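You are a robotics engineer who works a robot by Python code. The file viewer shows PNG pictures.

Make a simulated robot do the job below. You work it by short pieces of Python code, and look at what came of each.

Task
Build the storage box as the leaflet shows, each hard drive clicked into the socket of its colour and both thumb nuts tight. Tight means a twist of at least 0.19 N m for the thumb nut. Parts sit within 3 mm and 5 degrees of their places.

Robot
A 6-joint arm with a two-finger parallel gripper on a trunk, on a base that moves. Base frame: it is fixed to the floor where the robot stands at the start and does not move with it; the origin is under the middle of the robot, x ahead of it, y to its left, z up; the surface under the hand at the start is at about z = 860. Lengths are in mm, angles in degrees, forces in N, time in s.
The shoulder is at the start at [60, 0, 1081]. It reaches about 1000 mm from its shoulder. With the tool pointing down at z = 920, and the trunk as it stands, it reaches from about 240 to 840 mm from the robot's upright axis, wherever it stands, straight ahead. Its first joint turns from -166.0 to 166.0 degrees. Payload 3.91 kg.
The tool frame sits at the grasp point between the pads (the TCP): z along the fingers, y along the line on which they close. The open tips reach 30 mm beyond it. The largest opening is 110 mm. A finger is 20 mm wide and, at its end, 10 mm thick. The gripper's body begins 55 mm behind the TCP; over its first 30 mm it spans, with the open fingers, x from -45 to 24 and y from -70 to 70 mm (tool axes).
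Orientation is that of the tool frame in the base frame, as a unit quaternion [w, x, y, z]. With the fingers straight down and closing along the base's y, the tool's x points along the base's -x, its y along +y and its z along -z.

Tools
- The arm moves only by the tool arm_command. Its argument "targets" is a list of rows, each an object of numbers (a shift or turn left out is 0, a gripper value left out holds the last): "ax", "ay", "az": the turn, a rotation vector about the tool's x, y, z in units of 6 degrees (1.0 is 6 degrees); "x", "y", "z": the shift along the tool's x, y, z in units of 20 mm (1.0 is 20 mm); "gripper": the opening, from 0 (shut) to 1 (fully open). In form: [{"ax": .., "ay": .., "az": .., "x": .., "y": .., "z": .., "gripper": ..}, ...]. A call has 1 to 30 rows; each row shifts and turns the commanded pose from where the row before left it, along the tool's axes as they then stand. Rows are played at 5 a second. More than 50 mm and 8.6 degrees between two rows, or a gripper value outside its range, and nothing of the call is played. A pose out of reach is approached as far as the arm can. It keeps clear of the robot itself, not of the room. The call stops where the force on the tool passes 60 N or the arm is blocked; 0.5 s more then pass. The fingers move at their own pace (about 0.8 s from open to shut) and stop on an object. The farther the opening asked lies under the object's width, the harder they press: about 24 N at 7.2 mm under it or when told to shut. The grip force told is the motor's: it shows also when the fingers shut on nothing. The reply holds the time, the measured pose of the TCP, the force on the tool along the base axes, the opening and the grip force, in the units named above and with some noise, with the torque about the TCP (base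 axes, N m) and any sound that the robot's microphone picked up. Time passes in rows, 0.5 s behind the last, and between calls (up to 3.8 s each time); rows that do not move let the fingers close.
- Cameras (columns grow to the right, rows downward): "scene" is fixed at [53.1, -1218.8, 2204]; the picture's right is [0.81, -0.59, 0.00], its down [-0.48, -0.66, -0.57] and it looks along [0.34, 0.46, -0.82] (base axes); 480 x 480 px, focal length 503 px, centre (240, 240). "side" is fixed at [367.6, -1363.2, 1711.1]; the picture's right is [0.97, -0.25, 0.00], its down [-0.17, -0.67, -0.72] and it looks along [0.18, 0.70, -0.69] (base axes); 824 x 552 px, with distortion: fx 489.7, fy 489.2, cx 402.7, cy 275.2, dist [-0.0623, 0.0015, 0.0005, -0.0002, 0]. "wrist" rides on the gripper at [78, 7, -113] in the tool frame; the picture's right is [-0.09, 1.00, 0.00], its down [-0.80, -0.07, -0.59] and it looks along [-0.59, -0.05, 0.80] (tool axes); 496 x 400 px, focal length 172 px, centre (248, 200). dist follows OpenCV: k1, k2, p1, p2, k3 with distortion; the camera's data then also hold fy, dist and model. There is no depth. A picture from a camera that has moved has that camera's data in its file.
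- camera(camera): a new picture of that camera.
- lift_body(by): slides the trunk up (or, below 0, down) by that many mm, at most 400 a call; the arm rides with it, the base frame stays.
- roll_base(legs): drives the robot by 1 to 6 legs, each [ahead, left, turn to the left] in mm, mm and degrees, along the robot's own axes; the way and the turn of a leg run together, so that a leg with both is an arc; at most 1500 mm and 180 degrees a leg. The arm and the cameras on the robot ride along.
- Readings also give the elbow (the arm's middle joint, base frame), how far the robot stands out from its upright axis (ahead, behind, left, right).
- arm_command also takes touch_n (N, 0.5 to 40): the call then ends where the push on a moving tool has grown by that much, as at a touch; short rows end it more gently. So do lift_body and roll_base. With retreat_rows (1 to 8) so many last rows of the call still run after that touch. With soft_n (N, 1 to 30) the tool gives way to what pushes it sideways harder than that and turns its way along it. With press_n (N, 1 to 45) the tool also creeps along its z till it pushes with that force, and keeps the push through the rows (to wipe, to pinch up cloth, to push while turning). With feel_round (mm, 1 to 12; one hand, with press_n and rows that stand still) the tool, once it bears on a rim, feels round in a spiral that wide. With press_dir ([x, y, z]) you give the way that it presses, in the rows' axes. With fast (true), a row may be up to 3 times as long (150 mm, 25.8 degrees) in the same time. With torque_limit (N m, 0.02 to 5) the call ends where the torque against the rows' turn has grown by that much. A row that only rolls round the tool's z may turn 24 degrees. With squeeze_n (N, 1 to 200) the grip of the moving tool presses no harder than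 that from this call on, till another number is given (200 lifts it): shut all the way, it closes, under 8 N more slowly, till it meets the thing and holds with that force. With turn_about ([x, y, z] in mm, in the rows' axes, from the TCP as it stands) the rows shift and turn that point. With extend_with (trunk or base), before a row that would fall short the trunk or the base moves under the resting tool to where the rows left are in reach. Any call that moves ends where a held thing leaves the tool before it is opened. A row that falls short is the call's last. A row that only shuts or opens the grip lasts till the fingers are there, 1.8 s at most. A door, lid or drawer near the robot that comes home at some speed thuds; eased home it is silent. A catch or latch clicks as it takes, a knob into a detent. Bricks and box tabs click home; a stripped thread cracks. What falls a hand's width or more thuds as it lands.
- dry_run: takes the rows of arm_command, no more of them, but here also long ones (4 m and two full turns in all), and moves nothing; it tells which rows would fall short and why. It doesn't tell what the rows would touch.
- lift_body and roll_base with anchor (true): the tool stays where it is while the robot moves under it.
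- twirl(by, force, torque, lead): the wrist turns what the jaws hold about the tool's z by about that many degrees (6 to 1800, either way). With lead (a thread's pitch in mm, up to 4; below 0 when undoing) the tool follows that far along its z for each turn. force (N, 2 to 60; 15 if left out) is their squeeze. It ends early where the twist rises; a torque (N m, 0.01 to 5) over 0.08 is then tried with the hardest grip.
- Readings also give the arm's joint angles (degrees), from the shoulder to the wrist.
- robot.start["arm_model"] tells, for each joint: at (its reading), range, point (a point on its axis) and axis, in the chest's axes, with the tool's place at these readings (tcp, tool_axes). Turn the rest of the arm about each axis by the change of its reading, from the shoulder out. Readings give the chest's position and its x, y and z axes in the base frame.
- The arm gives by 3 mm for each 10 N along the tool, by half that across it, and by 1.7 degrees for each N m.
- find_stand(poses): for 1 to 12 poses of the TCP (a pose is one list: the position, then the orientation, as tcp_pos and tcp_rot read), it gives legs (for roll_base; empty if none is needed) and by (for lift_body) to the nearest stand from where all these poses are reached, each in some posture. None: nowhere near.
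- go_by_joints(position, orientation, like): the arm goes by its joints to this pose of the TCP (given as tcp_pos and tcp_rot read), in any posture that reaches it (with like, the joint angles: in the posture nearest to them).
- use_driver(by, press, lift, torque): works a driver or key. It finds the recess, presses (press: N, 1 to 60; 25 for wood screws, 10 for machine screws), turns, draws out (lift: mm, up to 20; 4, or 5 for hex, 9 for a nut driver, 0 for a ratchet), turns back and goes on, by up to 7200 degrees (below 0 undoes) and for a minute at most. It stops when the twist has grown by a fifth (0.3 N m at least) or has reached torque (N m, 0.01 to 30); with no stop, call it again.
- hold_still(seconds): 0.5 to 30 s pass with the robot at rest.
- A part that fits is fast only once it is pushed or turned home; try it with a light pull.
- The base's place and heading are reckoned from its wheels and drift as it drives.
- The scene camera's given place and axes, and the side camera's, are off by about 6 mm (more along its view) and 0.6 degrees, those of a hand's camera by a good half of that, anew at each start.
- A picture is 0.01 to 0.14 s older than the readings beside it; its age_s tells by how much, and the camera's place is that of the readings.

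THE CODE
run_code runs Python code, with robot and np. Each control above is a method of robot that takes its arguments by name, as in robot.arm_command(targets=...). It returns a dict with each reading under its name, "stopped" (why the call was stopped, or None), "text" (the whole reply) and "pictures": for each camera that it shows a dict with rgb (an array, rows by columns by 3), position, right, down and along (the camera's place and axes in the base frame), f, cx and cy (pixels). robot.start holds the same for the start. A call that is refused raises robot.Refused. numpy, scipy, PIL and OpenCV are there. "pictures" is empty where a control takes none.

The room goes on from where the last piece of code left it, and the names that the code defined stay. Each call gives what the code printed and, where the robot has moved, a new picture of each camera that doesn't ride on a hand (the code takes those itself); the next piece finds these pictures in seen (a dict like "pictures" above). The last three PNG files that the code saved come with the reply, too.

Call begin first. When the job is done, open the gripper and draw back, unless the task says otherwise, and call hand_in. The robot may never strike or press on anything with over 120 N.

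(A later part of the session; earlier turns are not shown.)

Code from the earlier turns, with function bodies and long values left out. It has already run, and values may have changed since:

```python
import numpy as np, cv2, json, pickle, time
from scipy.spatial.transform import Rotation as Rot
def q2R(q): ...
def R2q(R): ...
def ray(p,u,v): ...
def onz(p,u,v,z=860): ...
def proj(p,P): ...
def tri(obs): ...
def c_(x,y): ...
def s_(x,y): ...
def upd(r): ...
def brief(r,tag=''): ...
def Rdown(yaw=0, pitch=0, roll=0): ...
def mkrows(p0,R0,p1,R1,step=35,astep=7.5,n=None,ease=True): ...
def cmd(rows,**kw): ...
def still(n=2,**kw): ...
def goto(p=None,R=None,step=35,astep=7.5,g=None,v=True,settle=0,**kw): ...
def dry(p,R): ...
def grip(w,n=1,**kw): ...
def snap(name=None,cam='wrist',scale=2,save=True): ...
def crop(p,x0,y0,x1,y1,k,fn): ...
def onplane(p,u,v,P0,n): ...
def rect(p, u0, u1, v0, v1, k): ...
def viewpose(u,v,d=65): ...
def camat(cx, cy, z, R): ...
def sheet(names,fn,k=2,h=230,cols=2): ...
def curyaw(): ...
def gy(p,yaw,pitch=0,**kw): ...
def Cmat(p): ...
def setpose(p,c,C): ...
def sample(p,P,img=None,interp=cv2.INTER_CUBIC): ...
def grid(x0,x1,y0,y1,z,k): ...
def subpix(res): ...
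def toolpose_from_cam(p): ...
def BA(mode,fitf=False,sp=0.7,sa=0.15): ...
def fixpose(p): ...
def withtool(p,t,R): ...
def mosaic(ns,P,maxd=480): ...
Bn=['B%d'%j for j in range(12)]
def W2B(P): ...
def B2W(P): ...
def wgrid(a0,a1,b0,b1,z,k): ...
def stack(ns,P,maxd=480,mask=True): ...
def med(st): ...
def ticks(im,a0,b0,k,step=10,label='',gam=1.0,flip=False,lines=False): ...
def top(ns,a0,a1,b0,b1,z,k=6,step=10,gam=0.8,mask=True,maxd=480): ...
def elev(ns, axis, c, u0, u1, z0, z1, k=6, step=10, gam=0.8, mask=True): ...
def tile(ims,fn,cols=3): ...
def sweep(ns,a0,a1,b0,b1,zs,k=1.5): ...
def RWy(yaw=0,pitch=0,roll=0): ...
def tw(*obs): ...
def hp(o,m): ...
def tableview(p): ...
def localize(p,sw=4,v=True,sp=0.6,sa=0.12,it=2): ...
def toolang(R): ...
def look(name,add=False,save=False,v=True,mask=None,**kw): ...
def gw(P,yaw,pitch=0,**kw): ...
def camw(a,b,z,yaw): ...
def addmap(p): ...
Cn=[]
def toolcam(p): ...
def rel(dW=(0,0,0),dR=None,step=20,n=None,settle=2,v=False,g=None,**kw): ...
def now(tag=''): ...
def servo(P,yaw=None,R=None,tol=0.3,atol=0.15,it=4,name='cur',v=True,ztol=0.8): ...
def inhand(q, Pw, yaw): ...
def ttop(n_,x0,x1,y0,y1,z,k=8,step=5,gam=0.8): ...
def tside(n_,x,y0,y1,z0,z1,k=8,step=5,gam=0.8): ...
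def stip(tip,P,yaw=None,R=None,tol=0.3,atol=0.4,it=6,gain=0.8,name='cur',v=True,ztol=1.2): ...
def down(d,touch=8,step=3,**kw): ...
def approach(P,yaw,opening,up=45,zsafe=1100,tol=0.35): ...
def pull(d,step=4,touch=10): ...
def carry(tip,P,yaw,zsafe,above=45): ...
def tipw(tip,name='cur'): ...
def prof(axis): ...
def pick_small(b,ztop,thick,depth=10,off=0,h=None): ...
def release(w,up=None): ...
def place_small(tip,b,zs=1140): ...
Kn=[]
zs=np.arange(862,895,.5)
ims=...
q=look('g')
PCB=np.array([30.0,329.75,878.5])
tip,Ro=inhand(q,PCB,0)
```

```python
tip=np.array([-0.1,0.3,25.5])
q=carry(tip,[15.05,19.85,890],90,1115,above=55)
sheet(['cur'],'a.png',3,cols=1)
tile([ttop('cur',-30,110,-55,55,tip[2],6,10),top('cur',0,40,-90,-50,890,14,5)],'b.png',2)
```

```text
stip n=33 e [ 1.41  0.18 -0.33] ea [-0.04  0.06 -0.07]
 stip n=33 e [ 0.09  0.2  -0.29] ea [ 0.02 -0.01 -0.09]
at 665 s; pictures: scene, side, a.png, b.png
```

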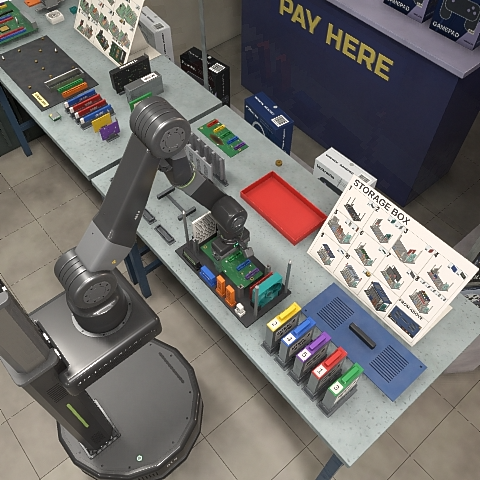

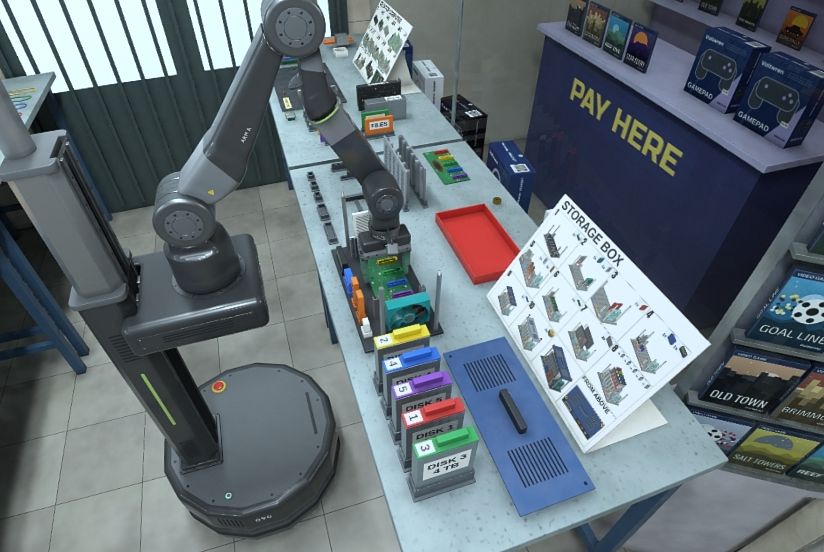

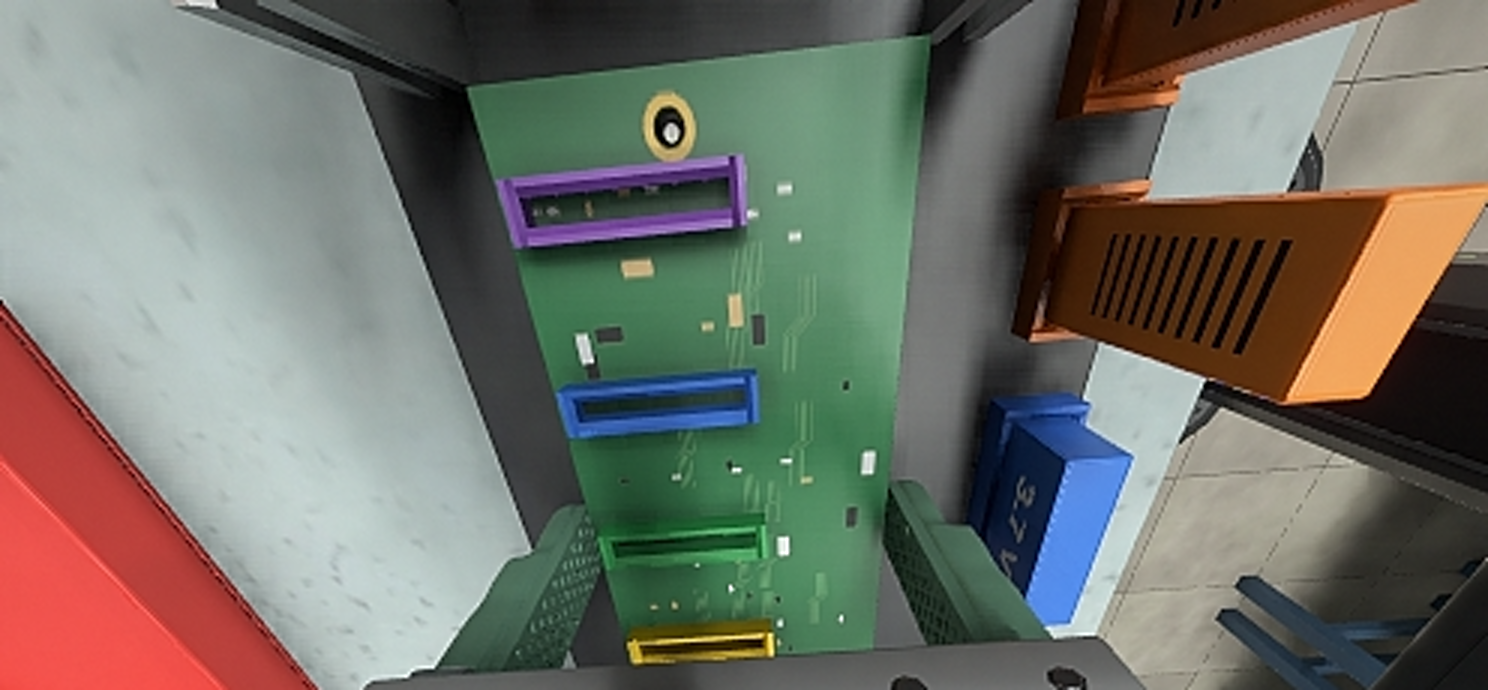

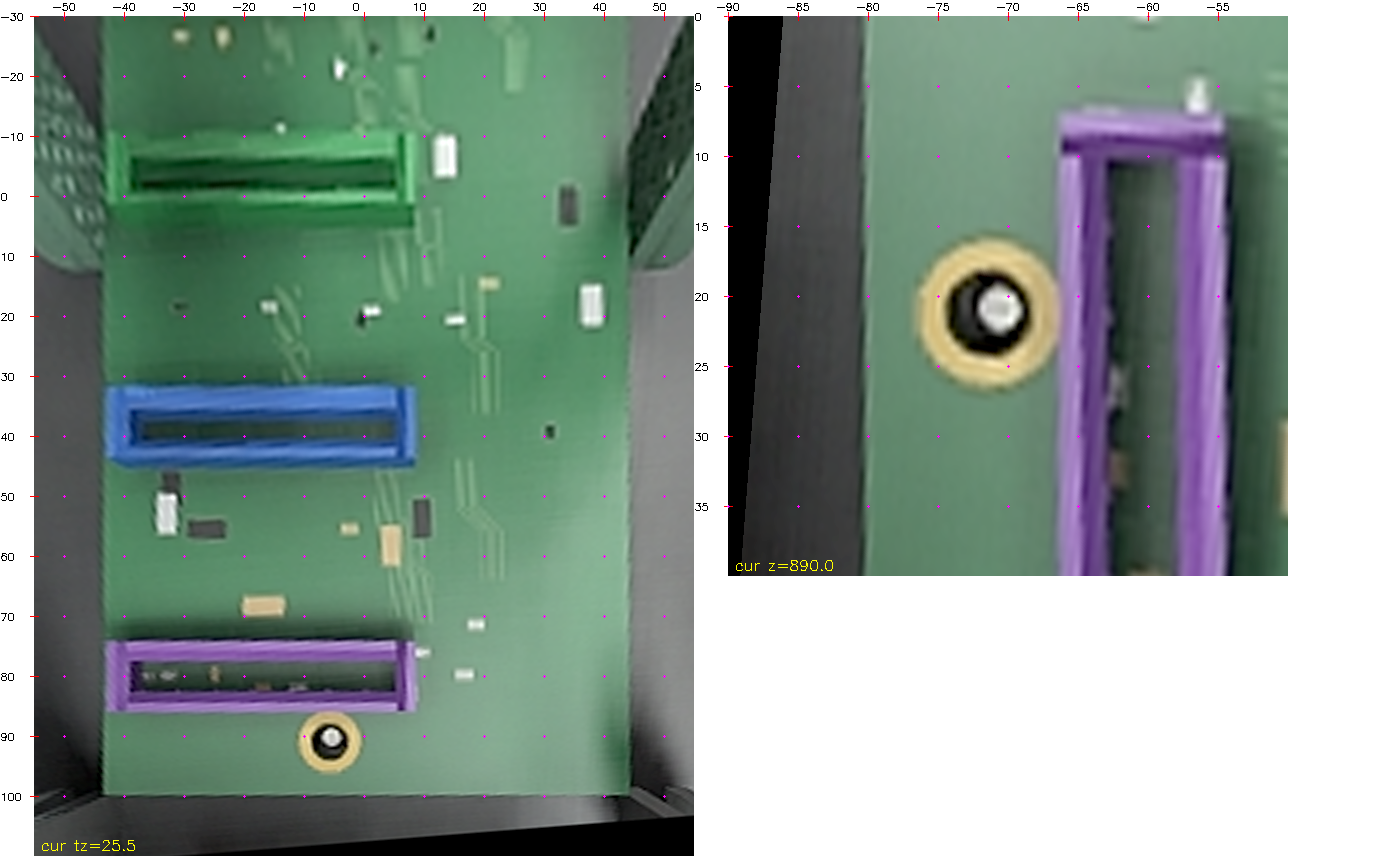

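```python
r=down(17,touch=3,step=1); t=tipw(tip)
tile([ttop('cur',-30,110,-55,55,tip[2],6,10),top('cur',0,40,-90,-50,t[2],14,5)],'b.png',2)
```

```text
t 667.3 p [532.9, -527.7, 905.5] yaw 94.0 z [0.004, 0.002, -1.0] F [1.5, 0.3, -1.7] T [0.02, -0.06, 0.03] w 87.0 gf 24.2 | joints allow a turn about the tool's z of: [260.0, -80.0] ; stopped in row 11: the force on the tool changed by as much as was asked; the commanded pose now lies on the row's line, as far along as the tool got
down W [ 14.94  19.6  905.5 ] ang [90.16  0.25  0.07] F [ 1.52  0.2  -1.7 ] T [ 0.02 -0.06  0.03] w 87.0 gf 24.2
tip [ 14.54  19.11 880.2 ] ang [90.07  0.13  0.07] n 31
at 667 s; pictures: scene, side, b.png
```

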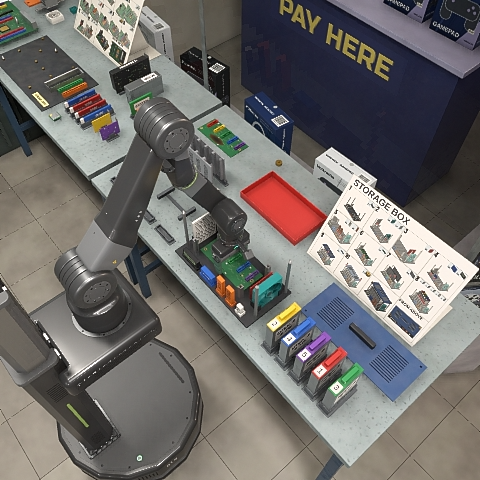

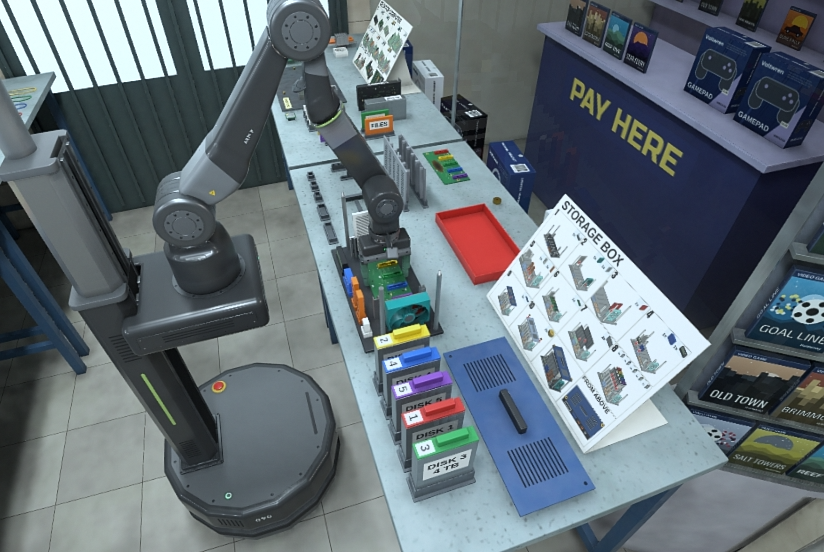

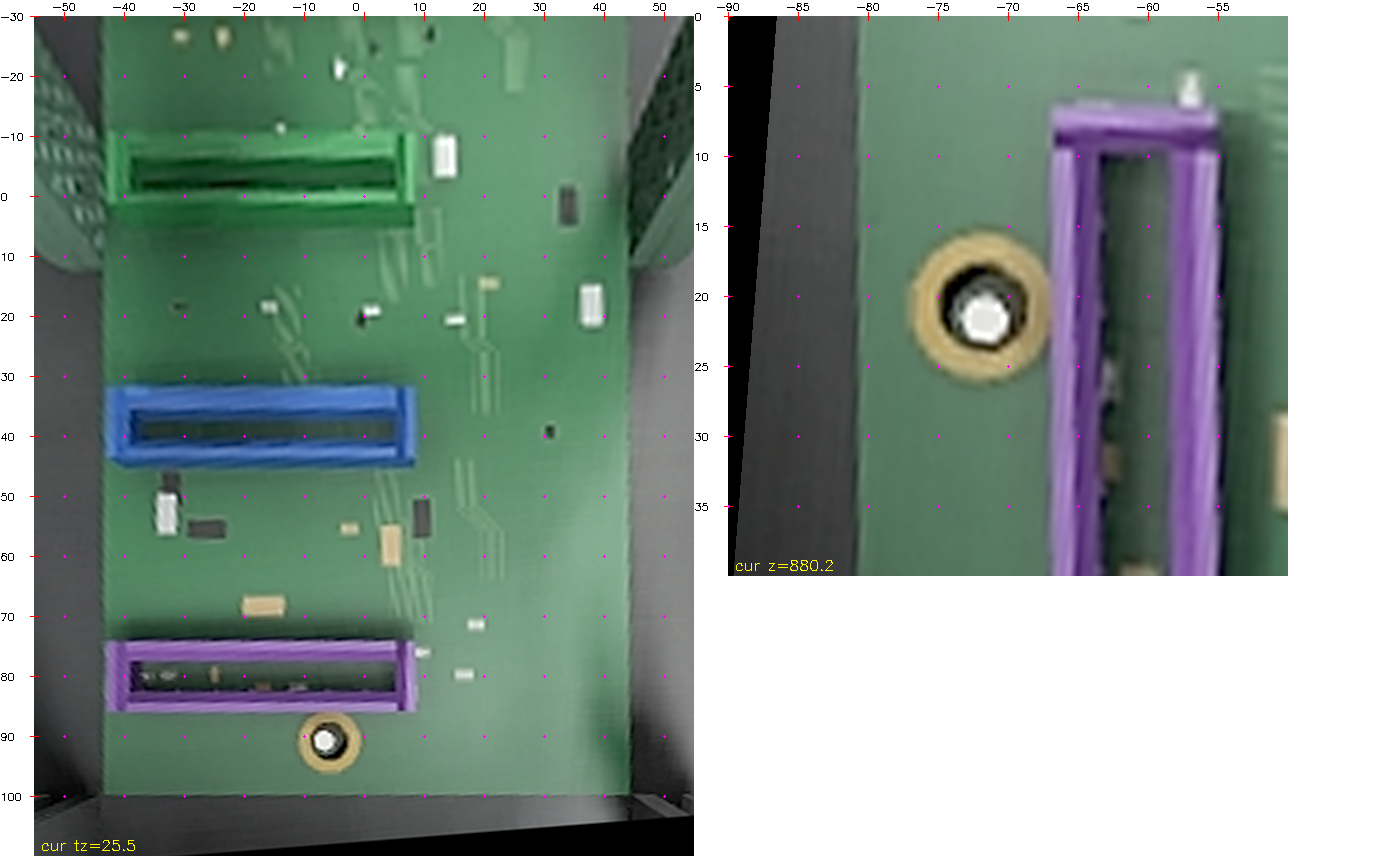

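```python
r=still(10,press_n=5,soft_n=1); brief(r); t=tipw(tip)
r=still(8,press_n=9,soft_n=1.5); brief(r); t=tipw(tip)
tile([ttop('cur',-30,110,-55,55,tip[2],6,10),top('cur',0,40,-90,-50,t[2],14,5)],'b.png',2)
```

```text
t 669.4 p [533.1, -528.6, 902.9] yaw 94.0 z [0.003, 0.0, -1.0] F [1.2, 0.6, -0.7] T [-0.01, -0.04, 0.16] w 87.0 gf 24.0 | mean force: [0.32, 0.11, 3.66] ; joints allow a turn about the tool's z of: [260.0, -80.0]
tip [ 14.52  19.46 878.21] ang [90.07  0.09  0.02] n 33
 t 671.3 p [533.3, -528.3, 902.9] yaw 93.8 z [0.002, -0.013, -1.0] F [0.1, 0.5, 0.1] T [-0.04, -0.02, 0.03] w 87.0 gf 23.9 | mean force: [-0.08, 0.08, 7.33] ; joints allow a turn about the tool's z of: [260.0, -80.0]
tip [ 14.9   19.3  877.83] ang [90.1  -0.04 -0.69] n 30
at 671 s; pictures: scene, side, b.png
```

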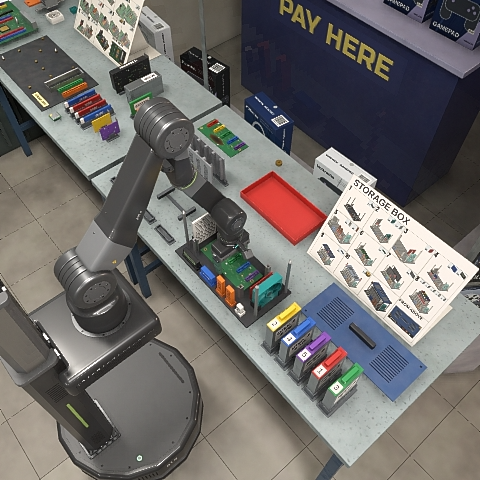

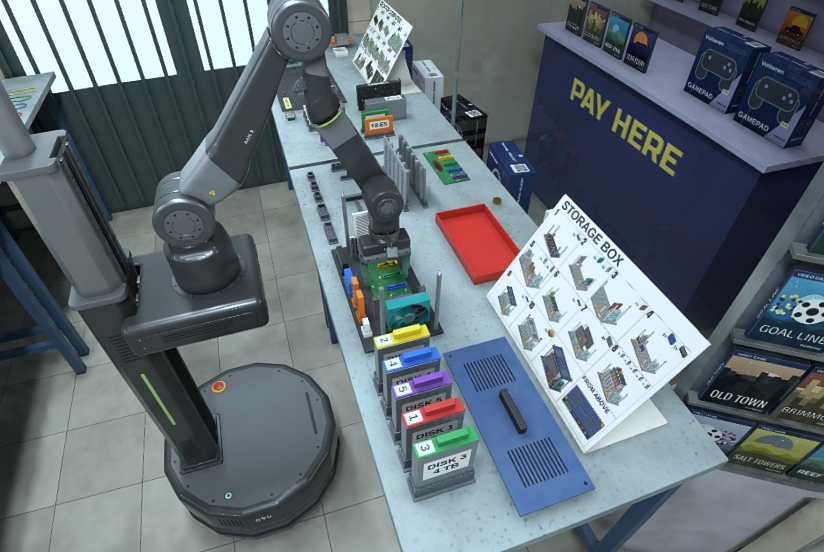

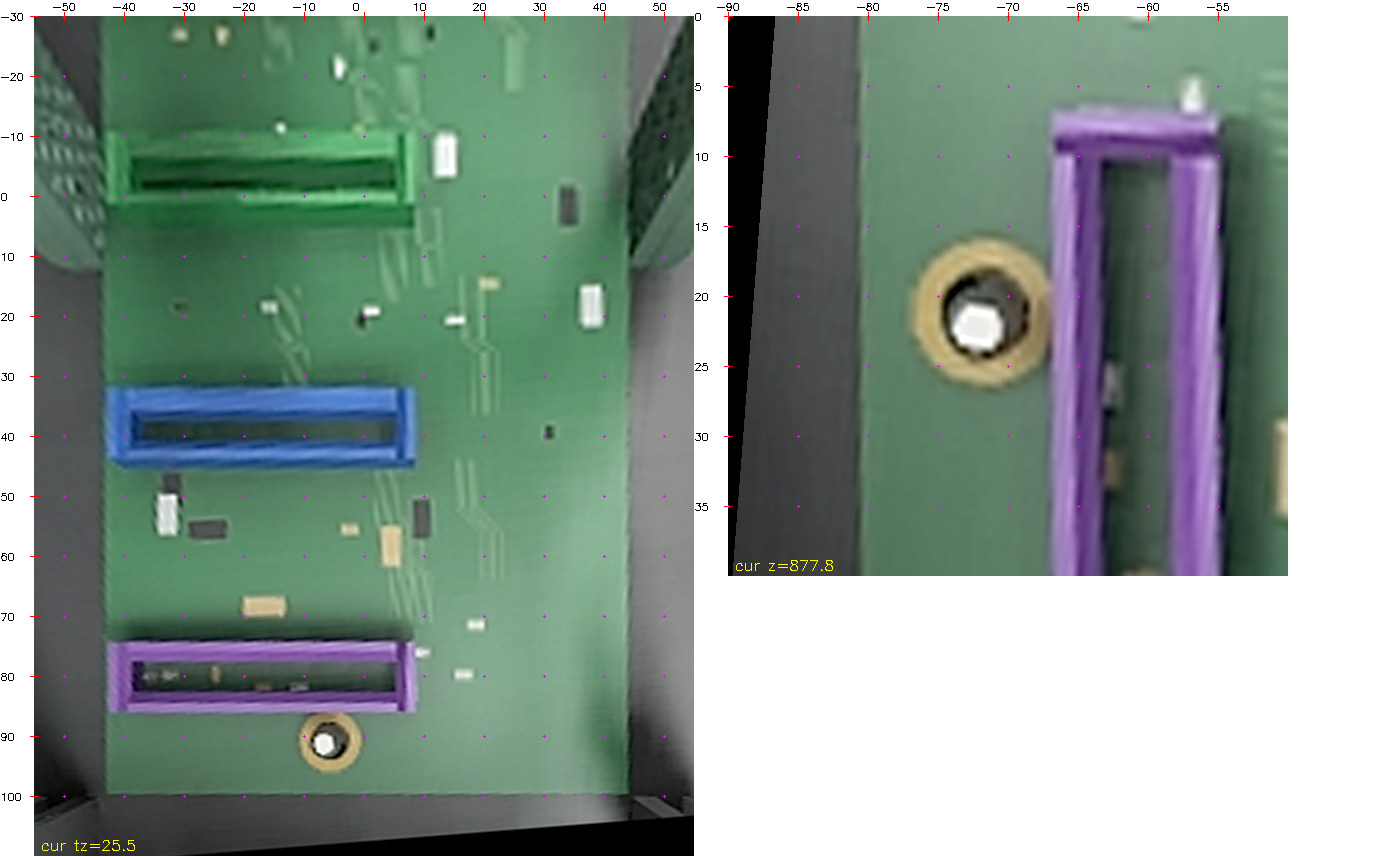

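```python
grip(102,1); r=rel([0,0,45],n=9,touch_n=5); rel([0,0,45])
Mn=[]
for i,(P,yaw) in enumerate([([15,0,1000],90),([15,60,1000],90),([15,20,1010],0),([50,20,1000],0),([15,20,1010],-90),([10,50,1000],-90),([10,-20,1000],-90)]):
    r=gw(P,yaw,settle=2,v=False,step=25,g=40); look('M%d'%i); Mn.append('M%d'%i)
    if r['stopped']: break
zs=np.arange(870,890,.25)
print('board',sweep(Mn,-27,2,-10,30,zs),sweep(Mn,-23,-7,102,120,zs),sweep(Mn,5,58,73,92,zs),sweep(Mn,0,55,-52,-30,zs))
tile([top(Mn,-55,85,-105,145,877.5,6)],'a.png',1)
ims=[top(Mn,a-14,a+14,b-14,b+14,931,12,step=2,gam=1.2) for a,b in ((-38,-88),(-38,128),(68,-88),(68,128))]
ims+=[top(Cn,a-14,a+14,b-14,b+14,931,12,step=2,gam=1.2) for a,b in ((-38,-88),(-38,128),(68,-88),(68,128))]
tile(ims,'b.png',4)
for a,b in ((-38,-88),(-38,128),(68,-88),(68,128)): print(sweep(Cn+Bn,a-8,a+8,b-8,b+8,np.arange(922,940,.5)))
```

```text
grip t 672.7 p [533.0, -527.8, 903.7] yaw 93.7 z [-0.002, -0.011, -1.0] F [0.2, 0.7, -0.3] T [-0.02, -0.03, -0.02] w 102.1 gf 0.1 | mean force: [-0.02, 0.18, 0.05] ; joints allow a turn about the tool's z of: [260.0, -80.0]
loc n=41 med=0.10 d= [-0.02 -0.23  0.05  0.    0.02  0.02] tool W [  15.86   -1.97 1000.4 ] ang [90.43  0.05  0.11]
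loc n=51 med=0.12 d= [ 0.61 -0.14 -0.19 -0.05  0.    0.08] tool W [ 15.15  61.   997.8 ] ang [89.97 -0.02 -0.07]
loc n=19 med=0.11 d= [ 0.47  0.19  0.44 -0.03 -0.06  0.02] tool W [  15.79   18.92 1010.19] ang [ 0.24 -0.13  0.05]
loc n=17 med=0.09 d= [-0.18 -0.43  0.1  -0.03  0.02  0.01] tool W [ 52.1   19.83 999.07] ang [-0.22 -0.08  0.01]
loc n=45 med=0.09 d= [-0.12 -0.4  -0.4  -0.05  0.03  0.08] tool W [  14.47   20.8  1011.46] ang [-89.75   0.04   0.06]
loc n=46 med=0.11 d= [-0.43  0.38  0.32  0.01  0.07 -0.04] tool W [ 11.4   50.15 996.59] ang [-90.23  -0.02  -0.11]
loc n=43 med=0.11 d= [ 0.01 -0.66 -0.35 -0.03  0.   -0.01] tool W [  10.96  -18.95 1002.74] ang [-89.71   0.07  -0.02]
board (878.0, 0.85) (879.25, 0.52) (878.5, 0.88) (878.75, 0.67)
(934.0, 0.78)
(934.0, 0.74)
(934.0, 0.66)
(932.5, 0.63)
at 689 s; pictures: scene, side, a.png, b.png
```

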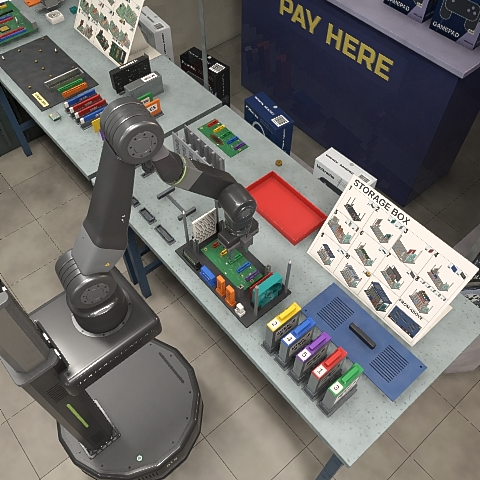

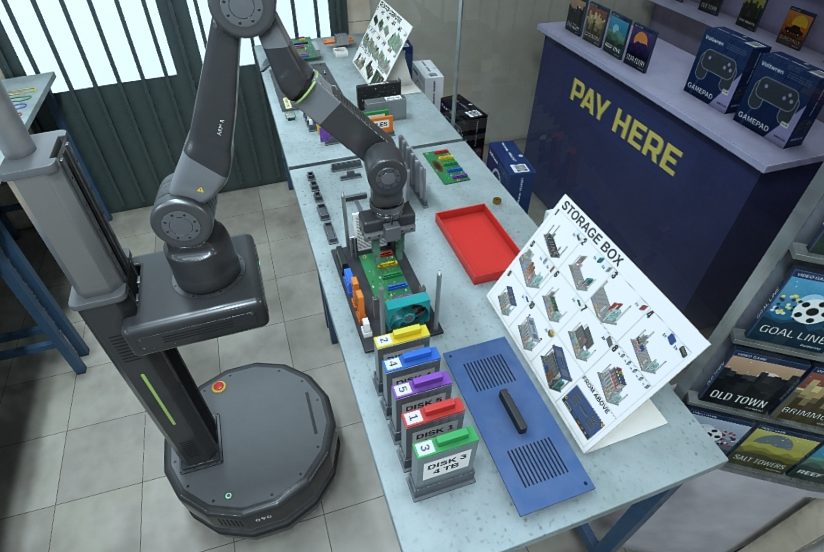

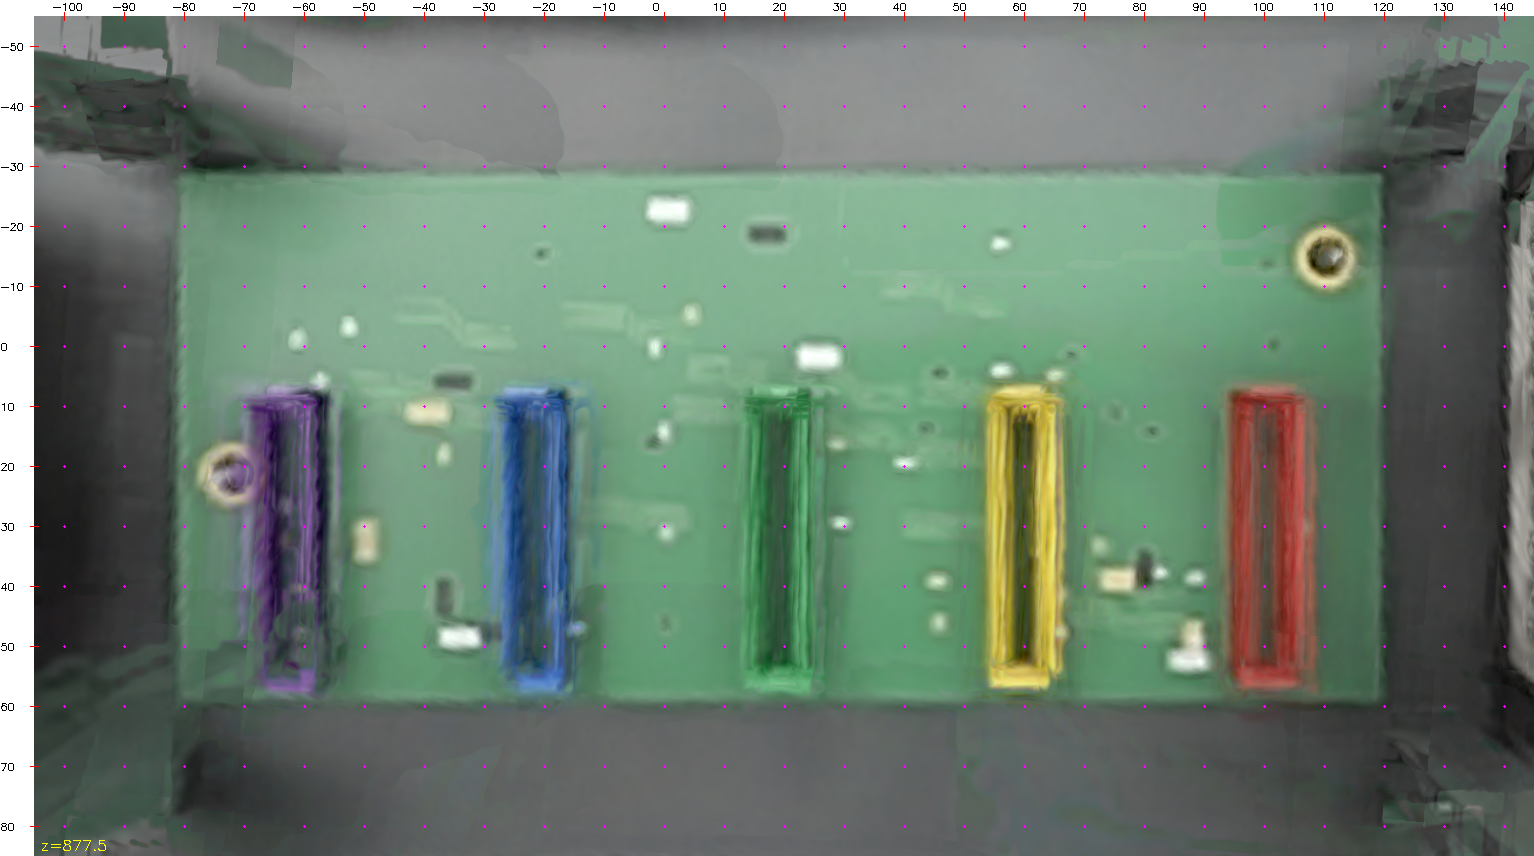

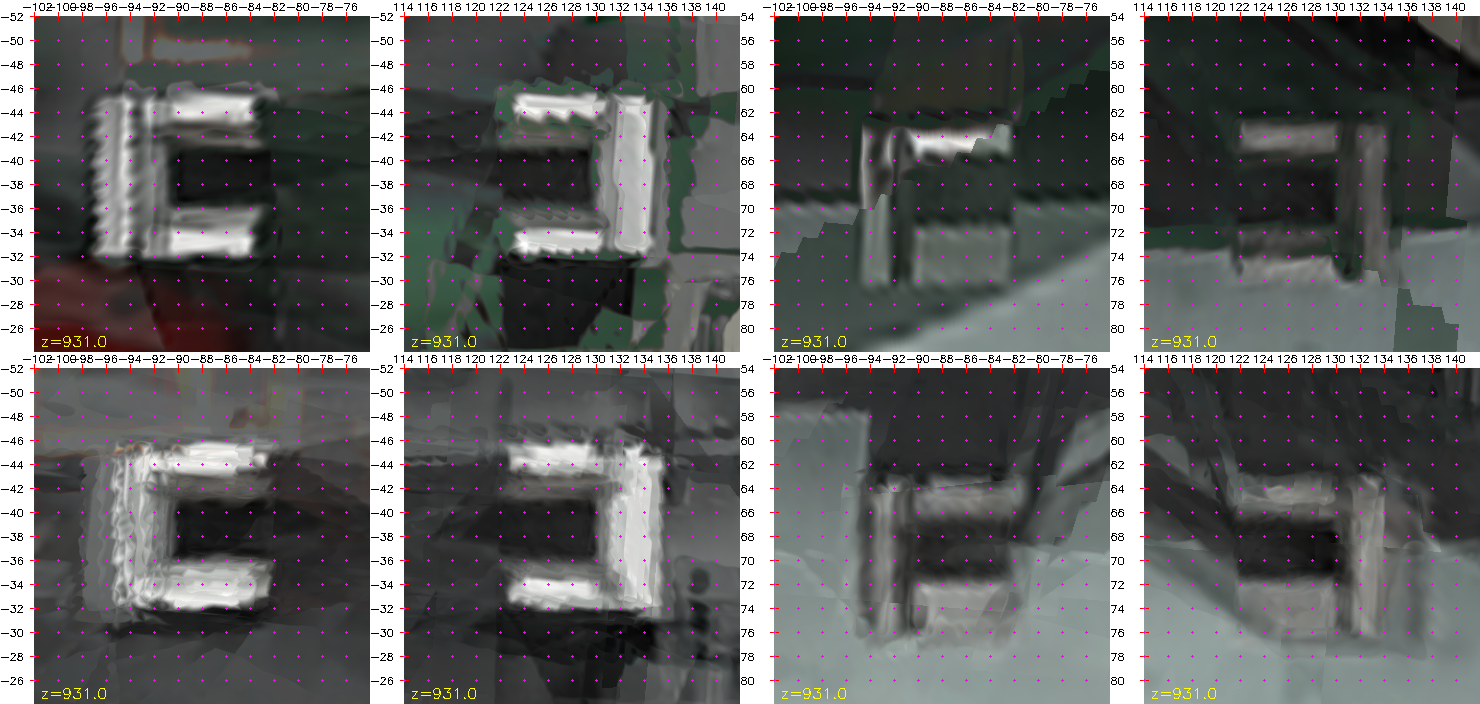

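```python
rel([0,0,120])
gw([100,330,1110],-90,v=False)
Nn=[]
for i,(P,yaw) in enumerate([([30,300,1040],-90),([180,330,1050],-90),([180,430,1050],-90),([230,400,1050],0),([260,330,1050],0),([260,470,1050],0),([180,460,1050],90),([180,360,1050],90),([100,330,1040],0)]):
    r=gw(P,yaw,settle=2,v=False,step=25); look('N%d'%i,add=True); Nn.append('N%d'%i)
    if r['stopped']: break
sheet([Nn[j] for j in (0,1,3,4,7,8)],'a.png')
ims=[top(Cn+Mn[:2]+Mn[4:],a-14,a+14,b-14,b+14,934,12,step=4,gam=1.0) for a,b in ((-38,-88),(-38,128),(68,-88),(68,128))]
tile(ims,'b.png',4)
tile([top(Nn[1:8],145,225,280,520,987,7,step=10)],'c.png',1)
```

```text
loc n=35 med=0.07 d= [-0.75  0.09  0.   -0.03  0.11  0.01] tool W [  30.95  299.98 1041.29] ang [-90.18   0.21   0.17]
loc n=58 med=0.12 d= [-0.21 -0.45 -0.19 -0.02 -0.05  0.06] tool W [ 179.62  335.12 1047.63] ang [-89.75  -0.18   0.03]
loc n=37 med=0.09 d= [-0.03 -0.1   0.13 -0.02 -0.07  0.06] tool W [ 181.62  427.57 1050.01] ang [-89.73  -0.18  -0.07]
loc n=69 med=0.12 d= [ 0.25  0.33 -0.01  0.05 -0.01  0.04] tool W [ 228.31  399.77 1049.81] ang [ 0.08  0.02 -0.04]
loc n=69 med=0.16 d= [ 0.55 -0.03 -0.38  0.06 -0.04  0.12] tool W [ 262.99  330.1  1049.71] ang [ 0.03  0.01 -0.04]
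loc n=44 med=0.14 d= [ 0.24 -0.46 -0.62 -0.03 -0.07  0.01] tool W [ 260.29  468.53 1052.89] ang [0.04 0.25 0.28]
loc n=44 med=0.11 d= [ 0.17 -0.04  0.72  0.02  0.03 -0.01] tool W [ 180.25  461.6  1047.43] ang [90.21  0.1  -0.07]
loc n=70 med=0.14 d= [ 0.27  0.39 -0.02  0.06 -0.   -0.  ] tool W [ 181.16  358.75 1050.38] ang [90.14  0.11  0.  ]
loc n=101 med=0.10 d= [ 0.14  0.09 -0.18  0.01  0.04  0.06] tool W [  99.74  331.69 1041.21] ang [-0.4   0.14  0.07]
at 717 s; pictures: scene, side, a.png, b.png, c.png
```

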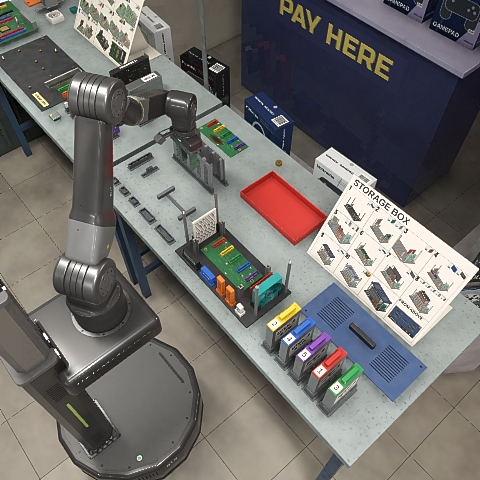

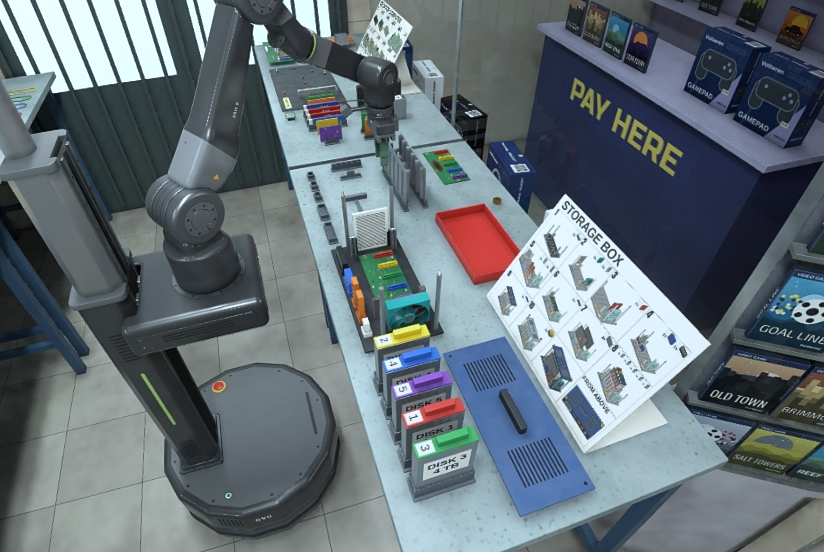

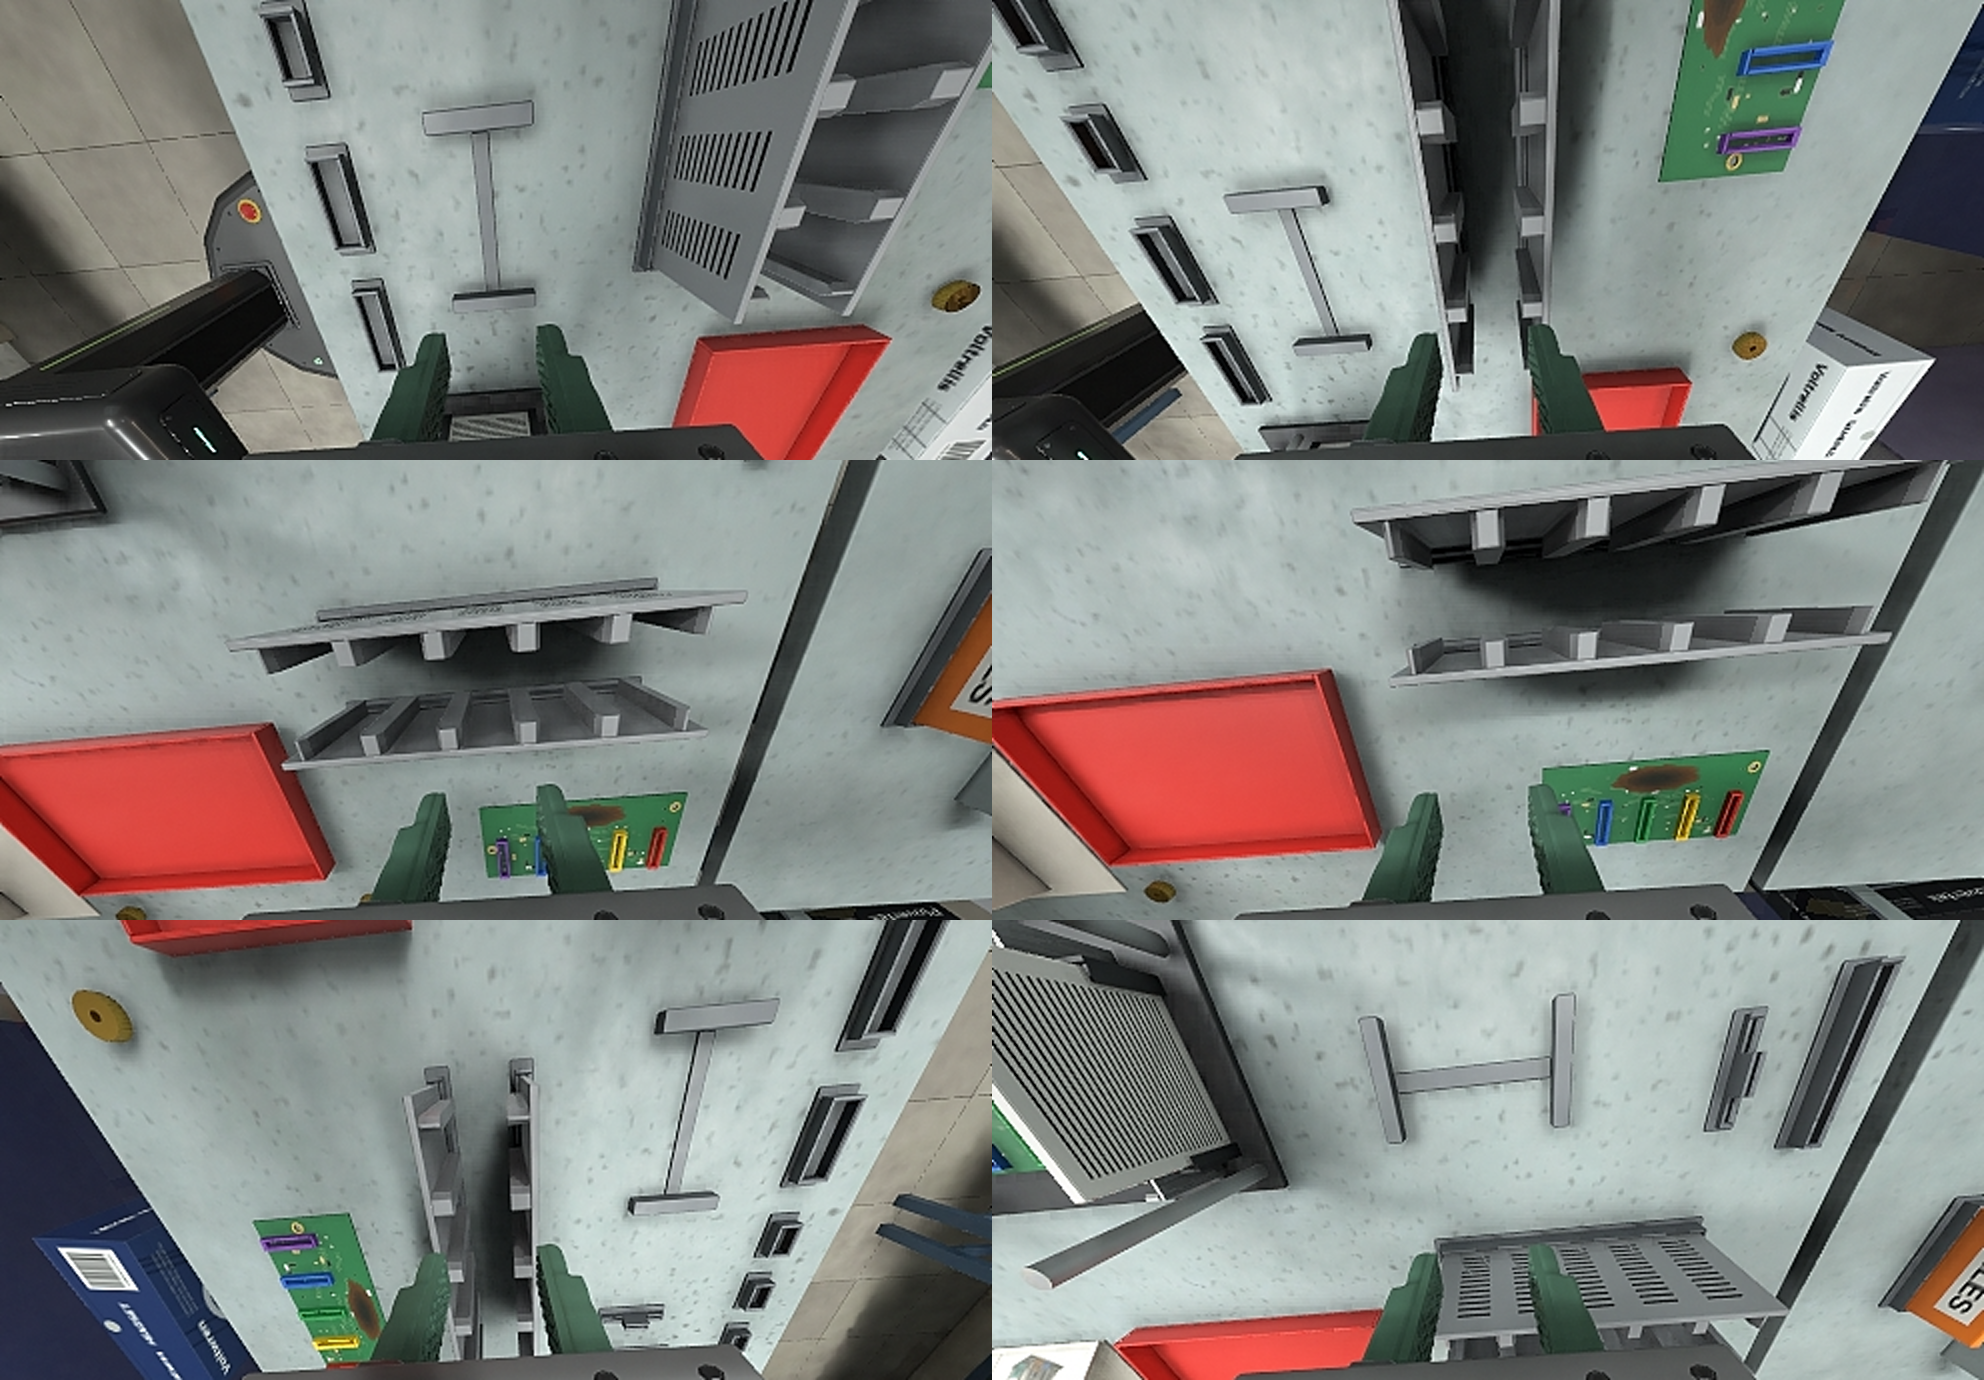

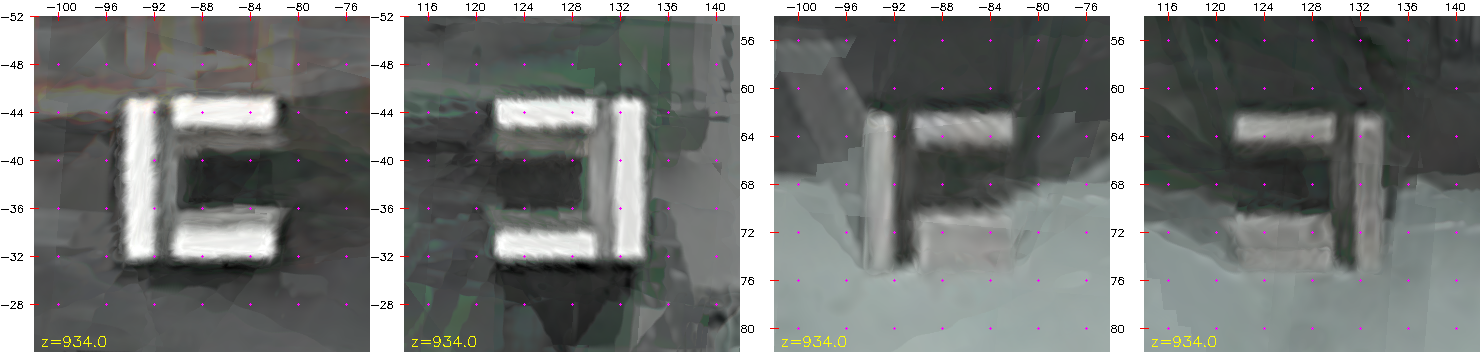

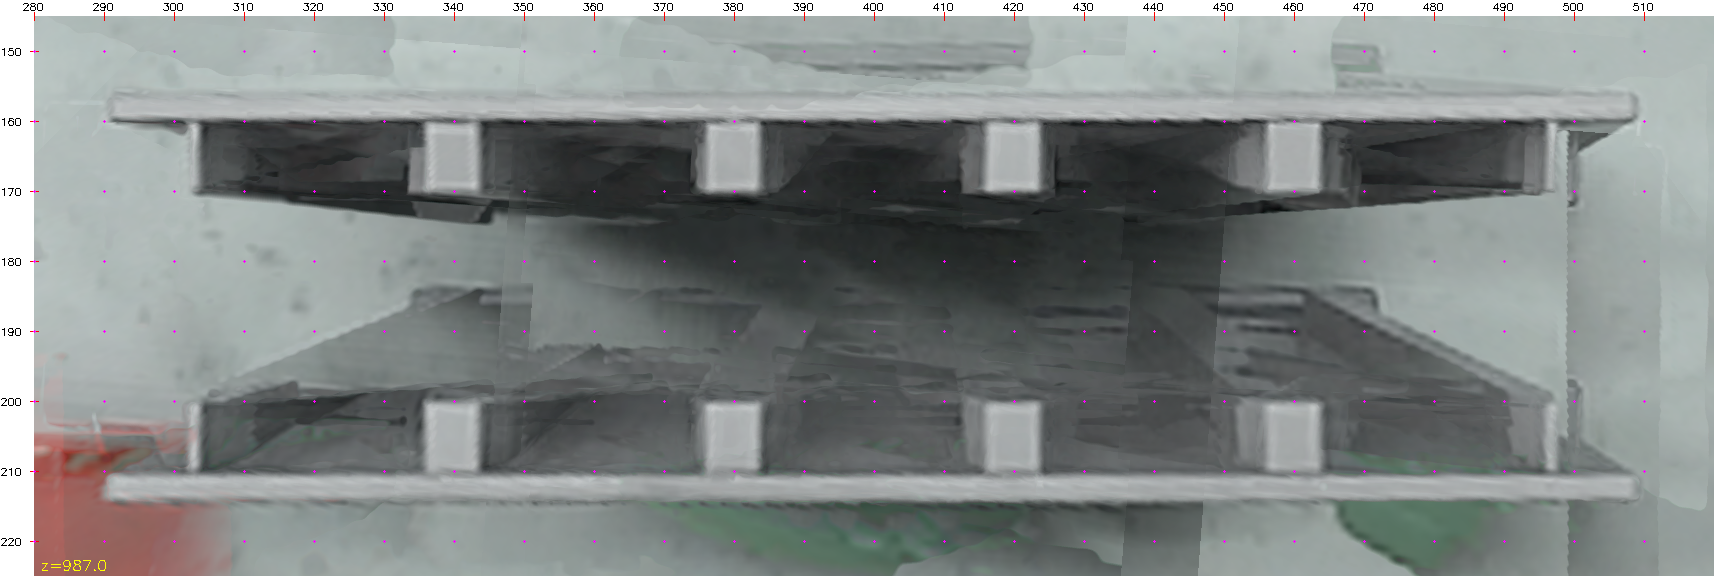

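```python
zs=np.arange(866,884,.25)
print('rest',sweep(['N0','N1','N7','N8','N6'],-5,65,375,400,zs),sweep(['N0','N1','N7','N8'],-5,65,260,285,zs))
print('wall top',sweep(Nn[1:8],152,172,370,430,np.arange(980,994,.5)),sweep(Nn[1:8],198,218,370,430,np.arange(980,994,.5)))
WB=np.array([212.1,399.8,987.2])
gw([212,400,1100],0,v=False)
q=approach(WB+[0,0,7],90,20,up=40)
grip(0,2); q=look('g'); now()
tip,Ro=inhand(q,[WB[0],WB[1],862.2],0); print(tip)
pull(33,step=3); look('g2')
sheet(['g','g2'],'a.png')
tile([ttop('g2',-20,120,-25,25,7,7),ttop('g2',-20,120,-25,25,tip[2],7)],'b.png',2)
```

```text
rest (871.75, 0.56) (873.0, 0.7)
wall top (986.5, 0.76) (986.5, 0.63)
 stip n=49 e [-1.22 -0.05 -1.39] ea [-0.2  -0.12  0.07]
 stip n=48 e [-0.07 -0.28 -0.36] ea [-0.17 -0.11  0.08]
grip t 727.7 p [705.6, -136.0, 994.8] yaw 93.8 z [0.008, 0.003, -1.0] F [2.2, -0.2, 0.2] T [0.06, -0.34, 0.01] w 3.4 gf 24.1 | mean force: [1.9, 0.07, -0.17] ; joints allow a turn about the tool's z of: [230.0, -110.0]
loc n=51 med=0.17 d= [ 0.17 -0.05 -0.35  0.02 -0.03  0.04] tool W [213.19 399.51 994.51] ang [89.97  0.56  0.13]
 W [213.28 398.96 994.8 ] ang [90.    0.49  0.15] F [ 2.18 -0.35  0.2 ] T [ 0.04 -0.34  0.01] w 3.4 gf 24.1
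[  0.     2.38 132.29]
pull W [ 210.2   399.37 1026.9 ] ang [89.92  0.16 -0.01] F [ 0.72  0.25 -0.8 ] T [-0.01 -0.01  0.  ] w 3.4 gf 24.1
loc n=58 med=0.13 d= [ 1.12  0.22 -0.06  0.1   0.08  0.01] tool W [ 212.08  399.4  1026.38] ang [89.96  0.02  0.08]
at 731 s; pictures: scene, side, a.png, b.png
```

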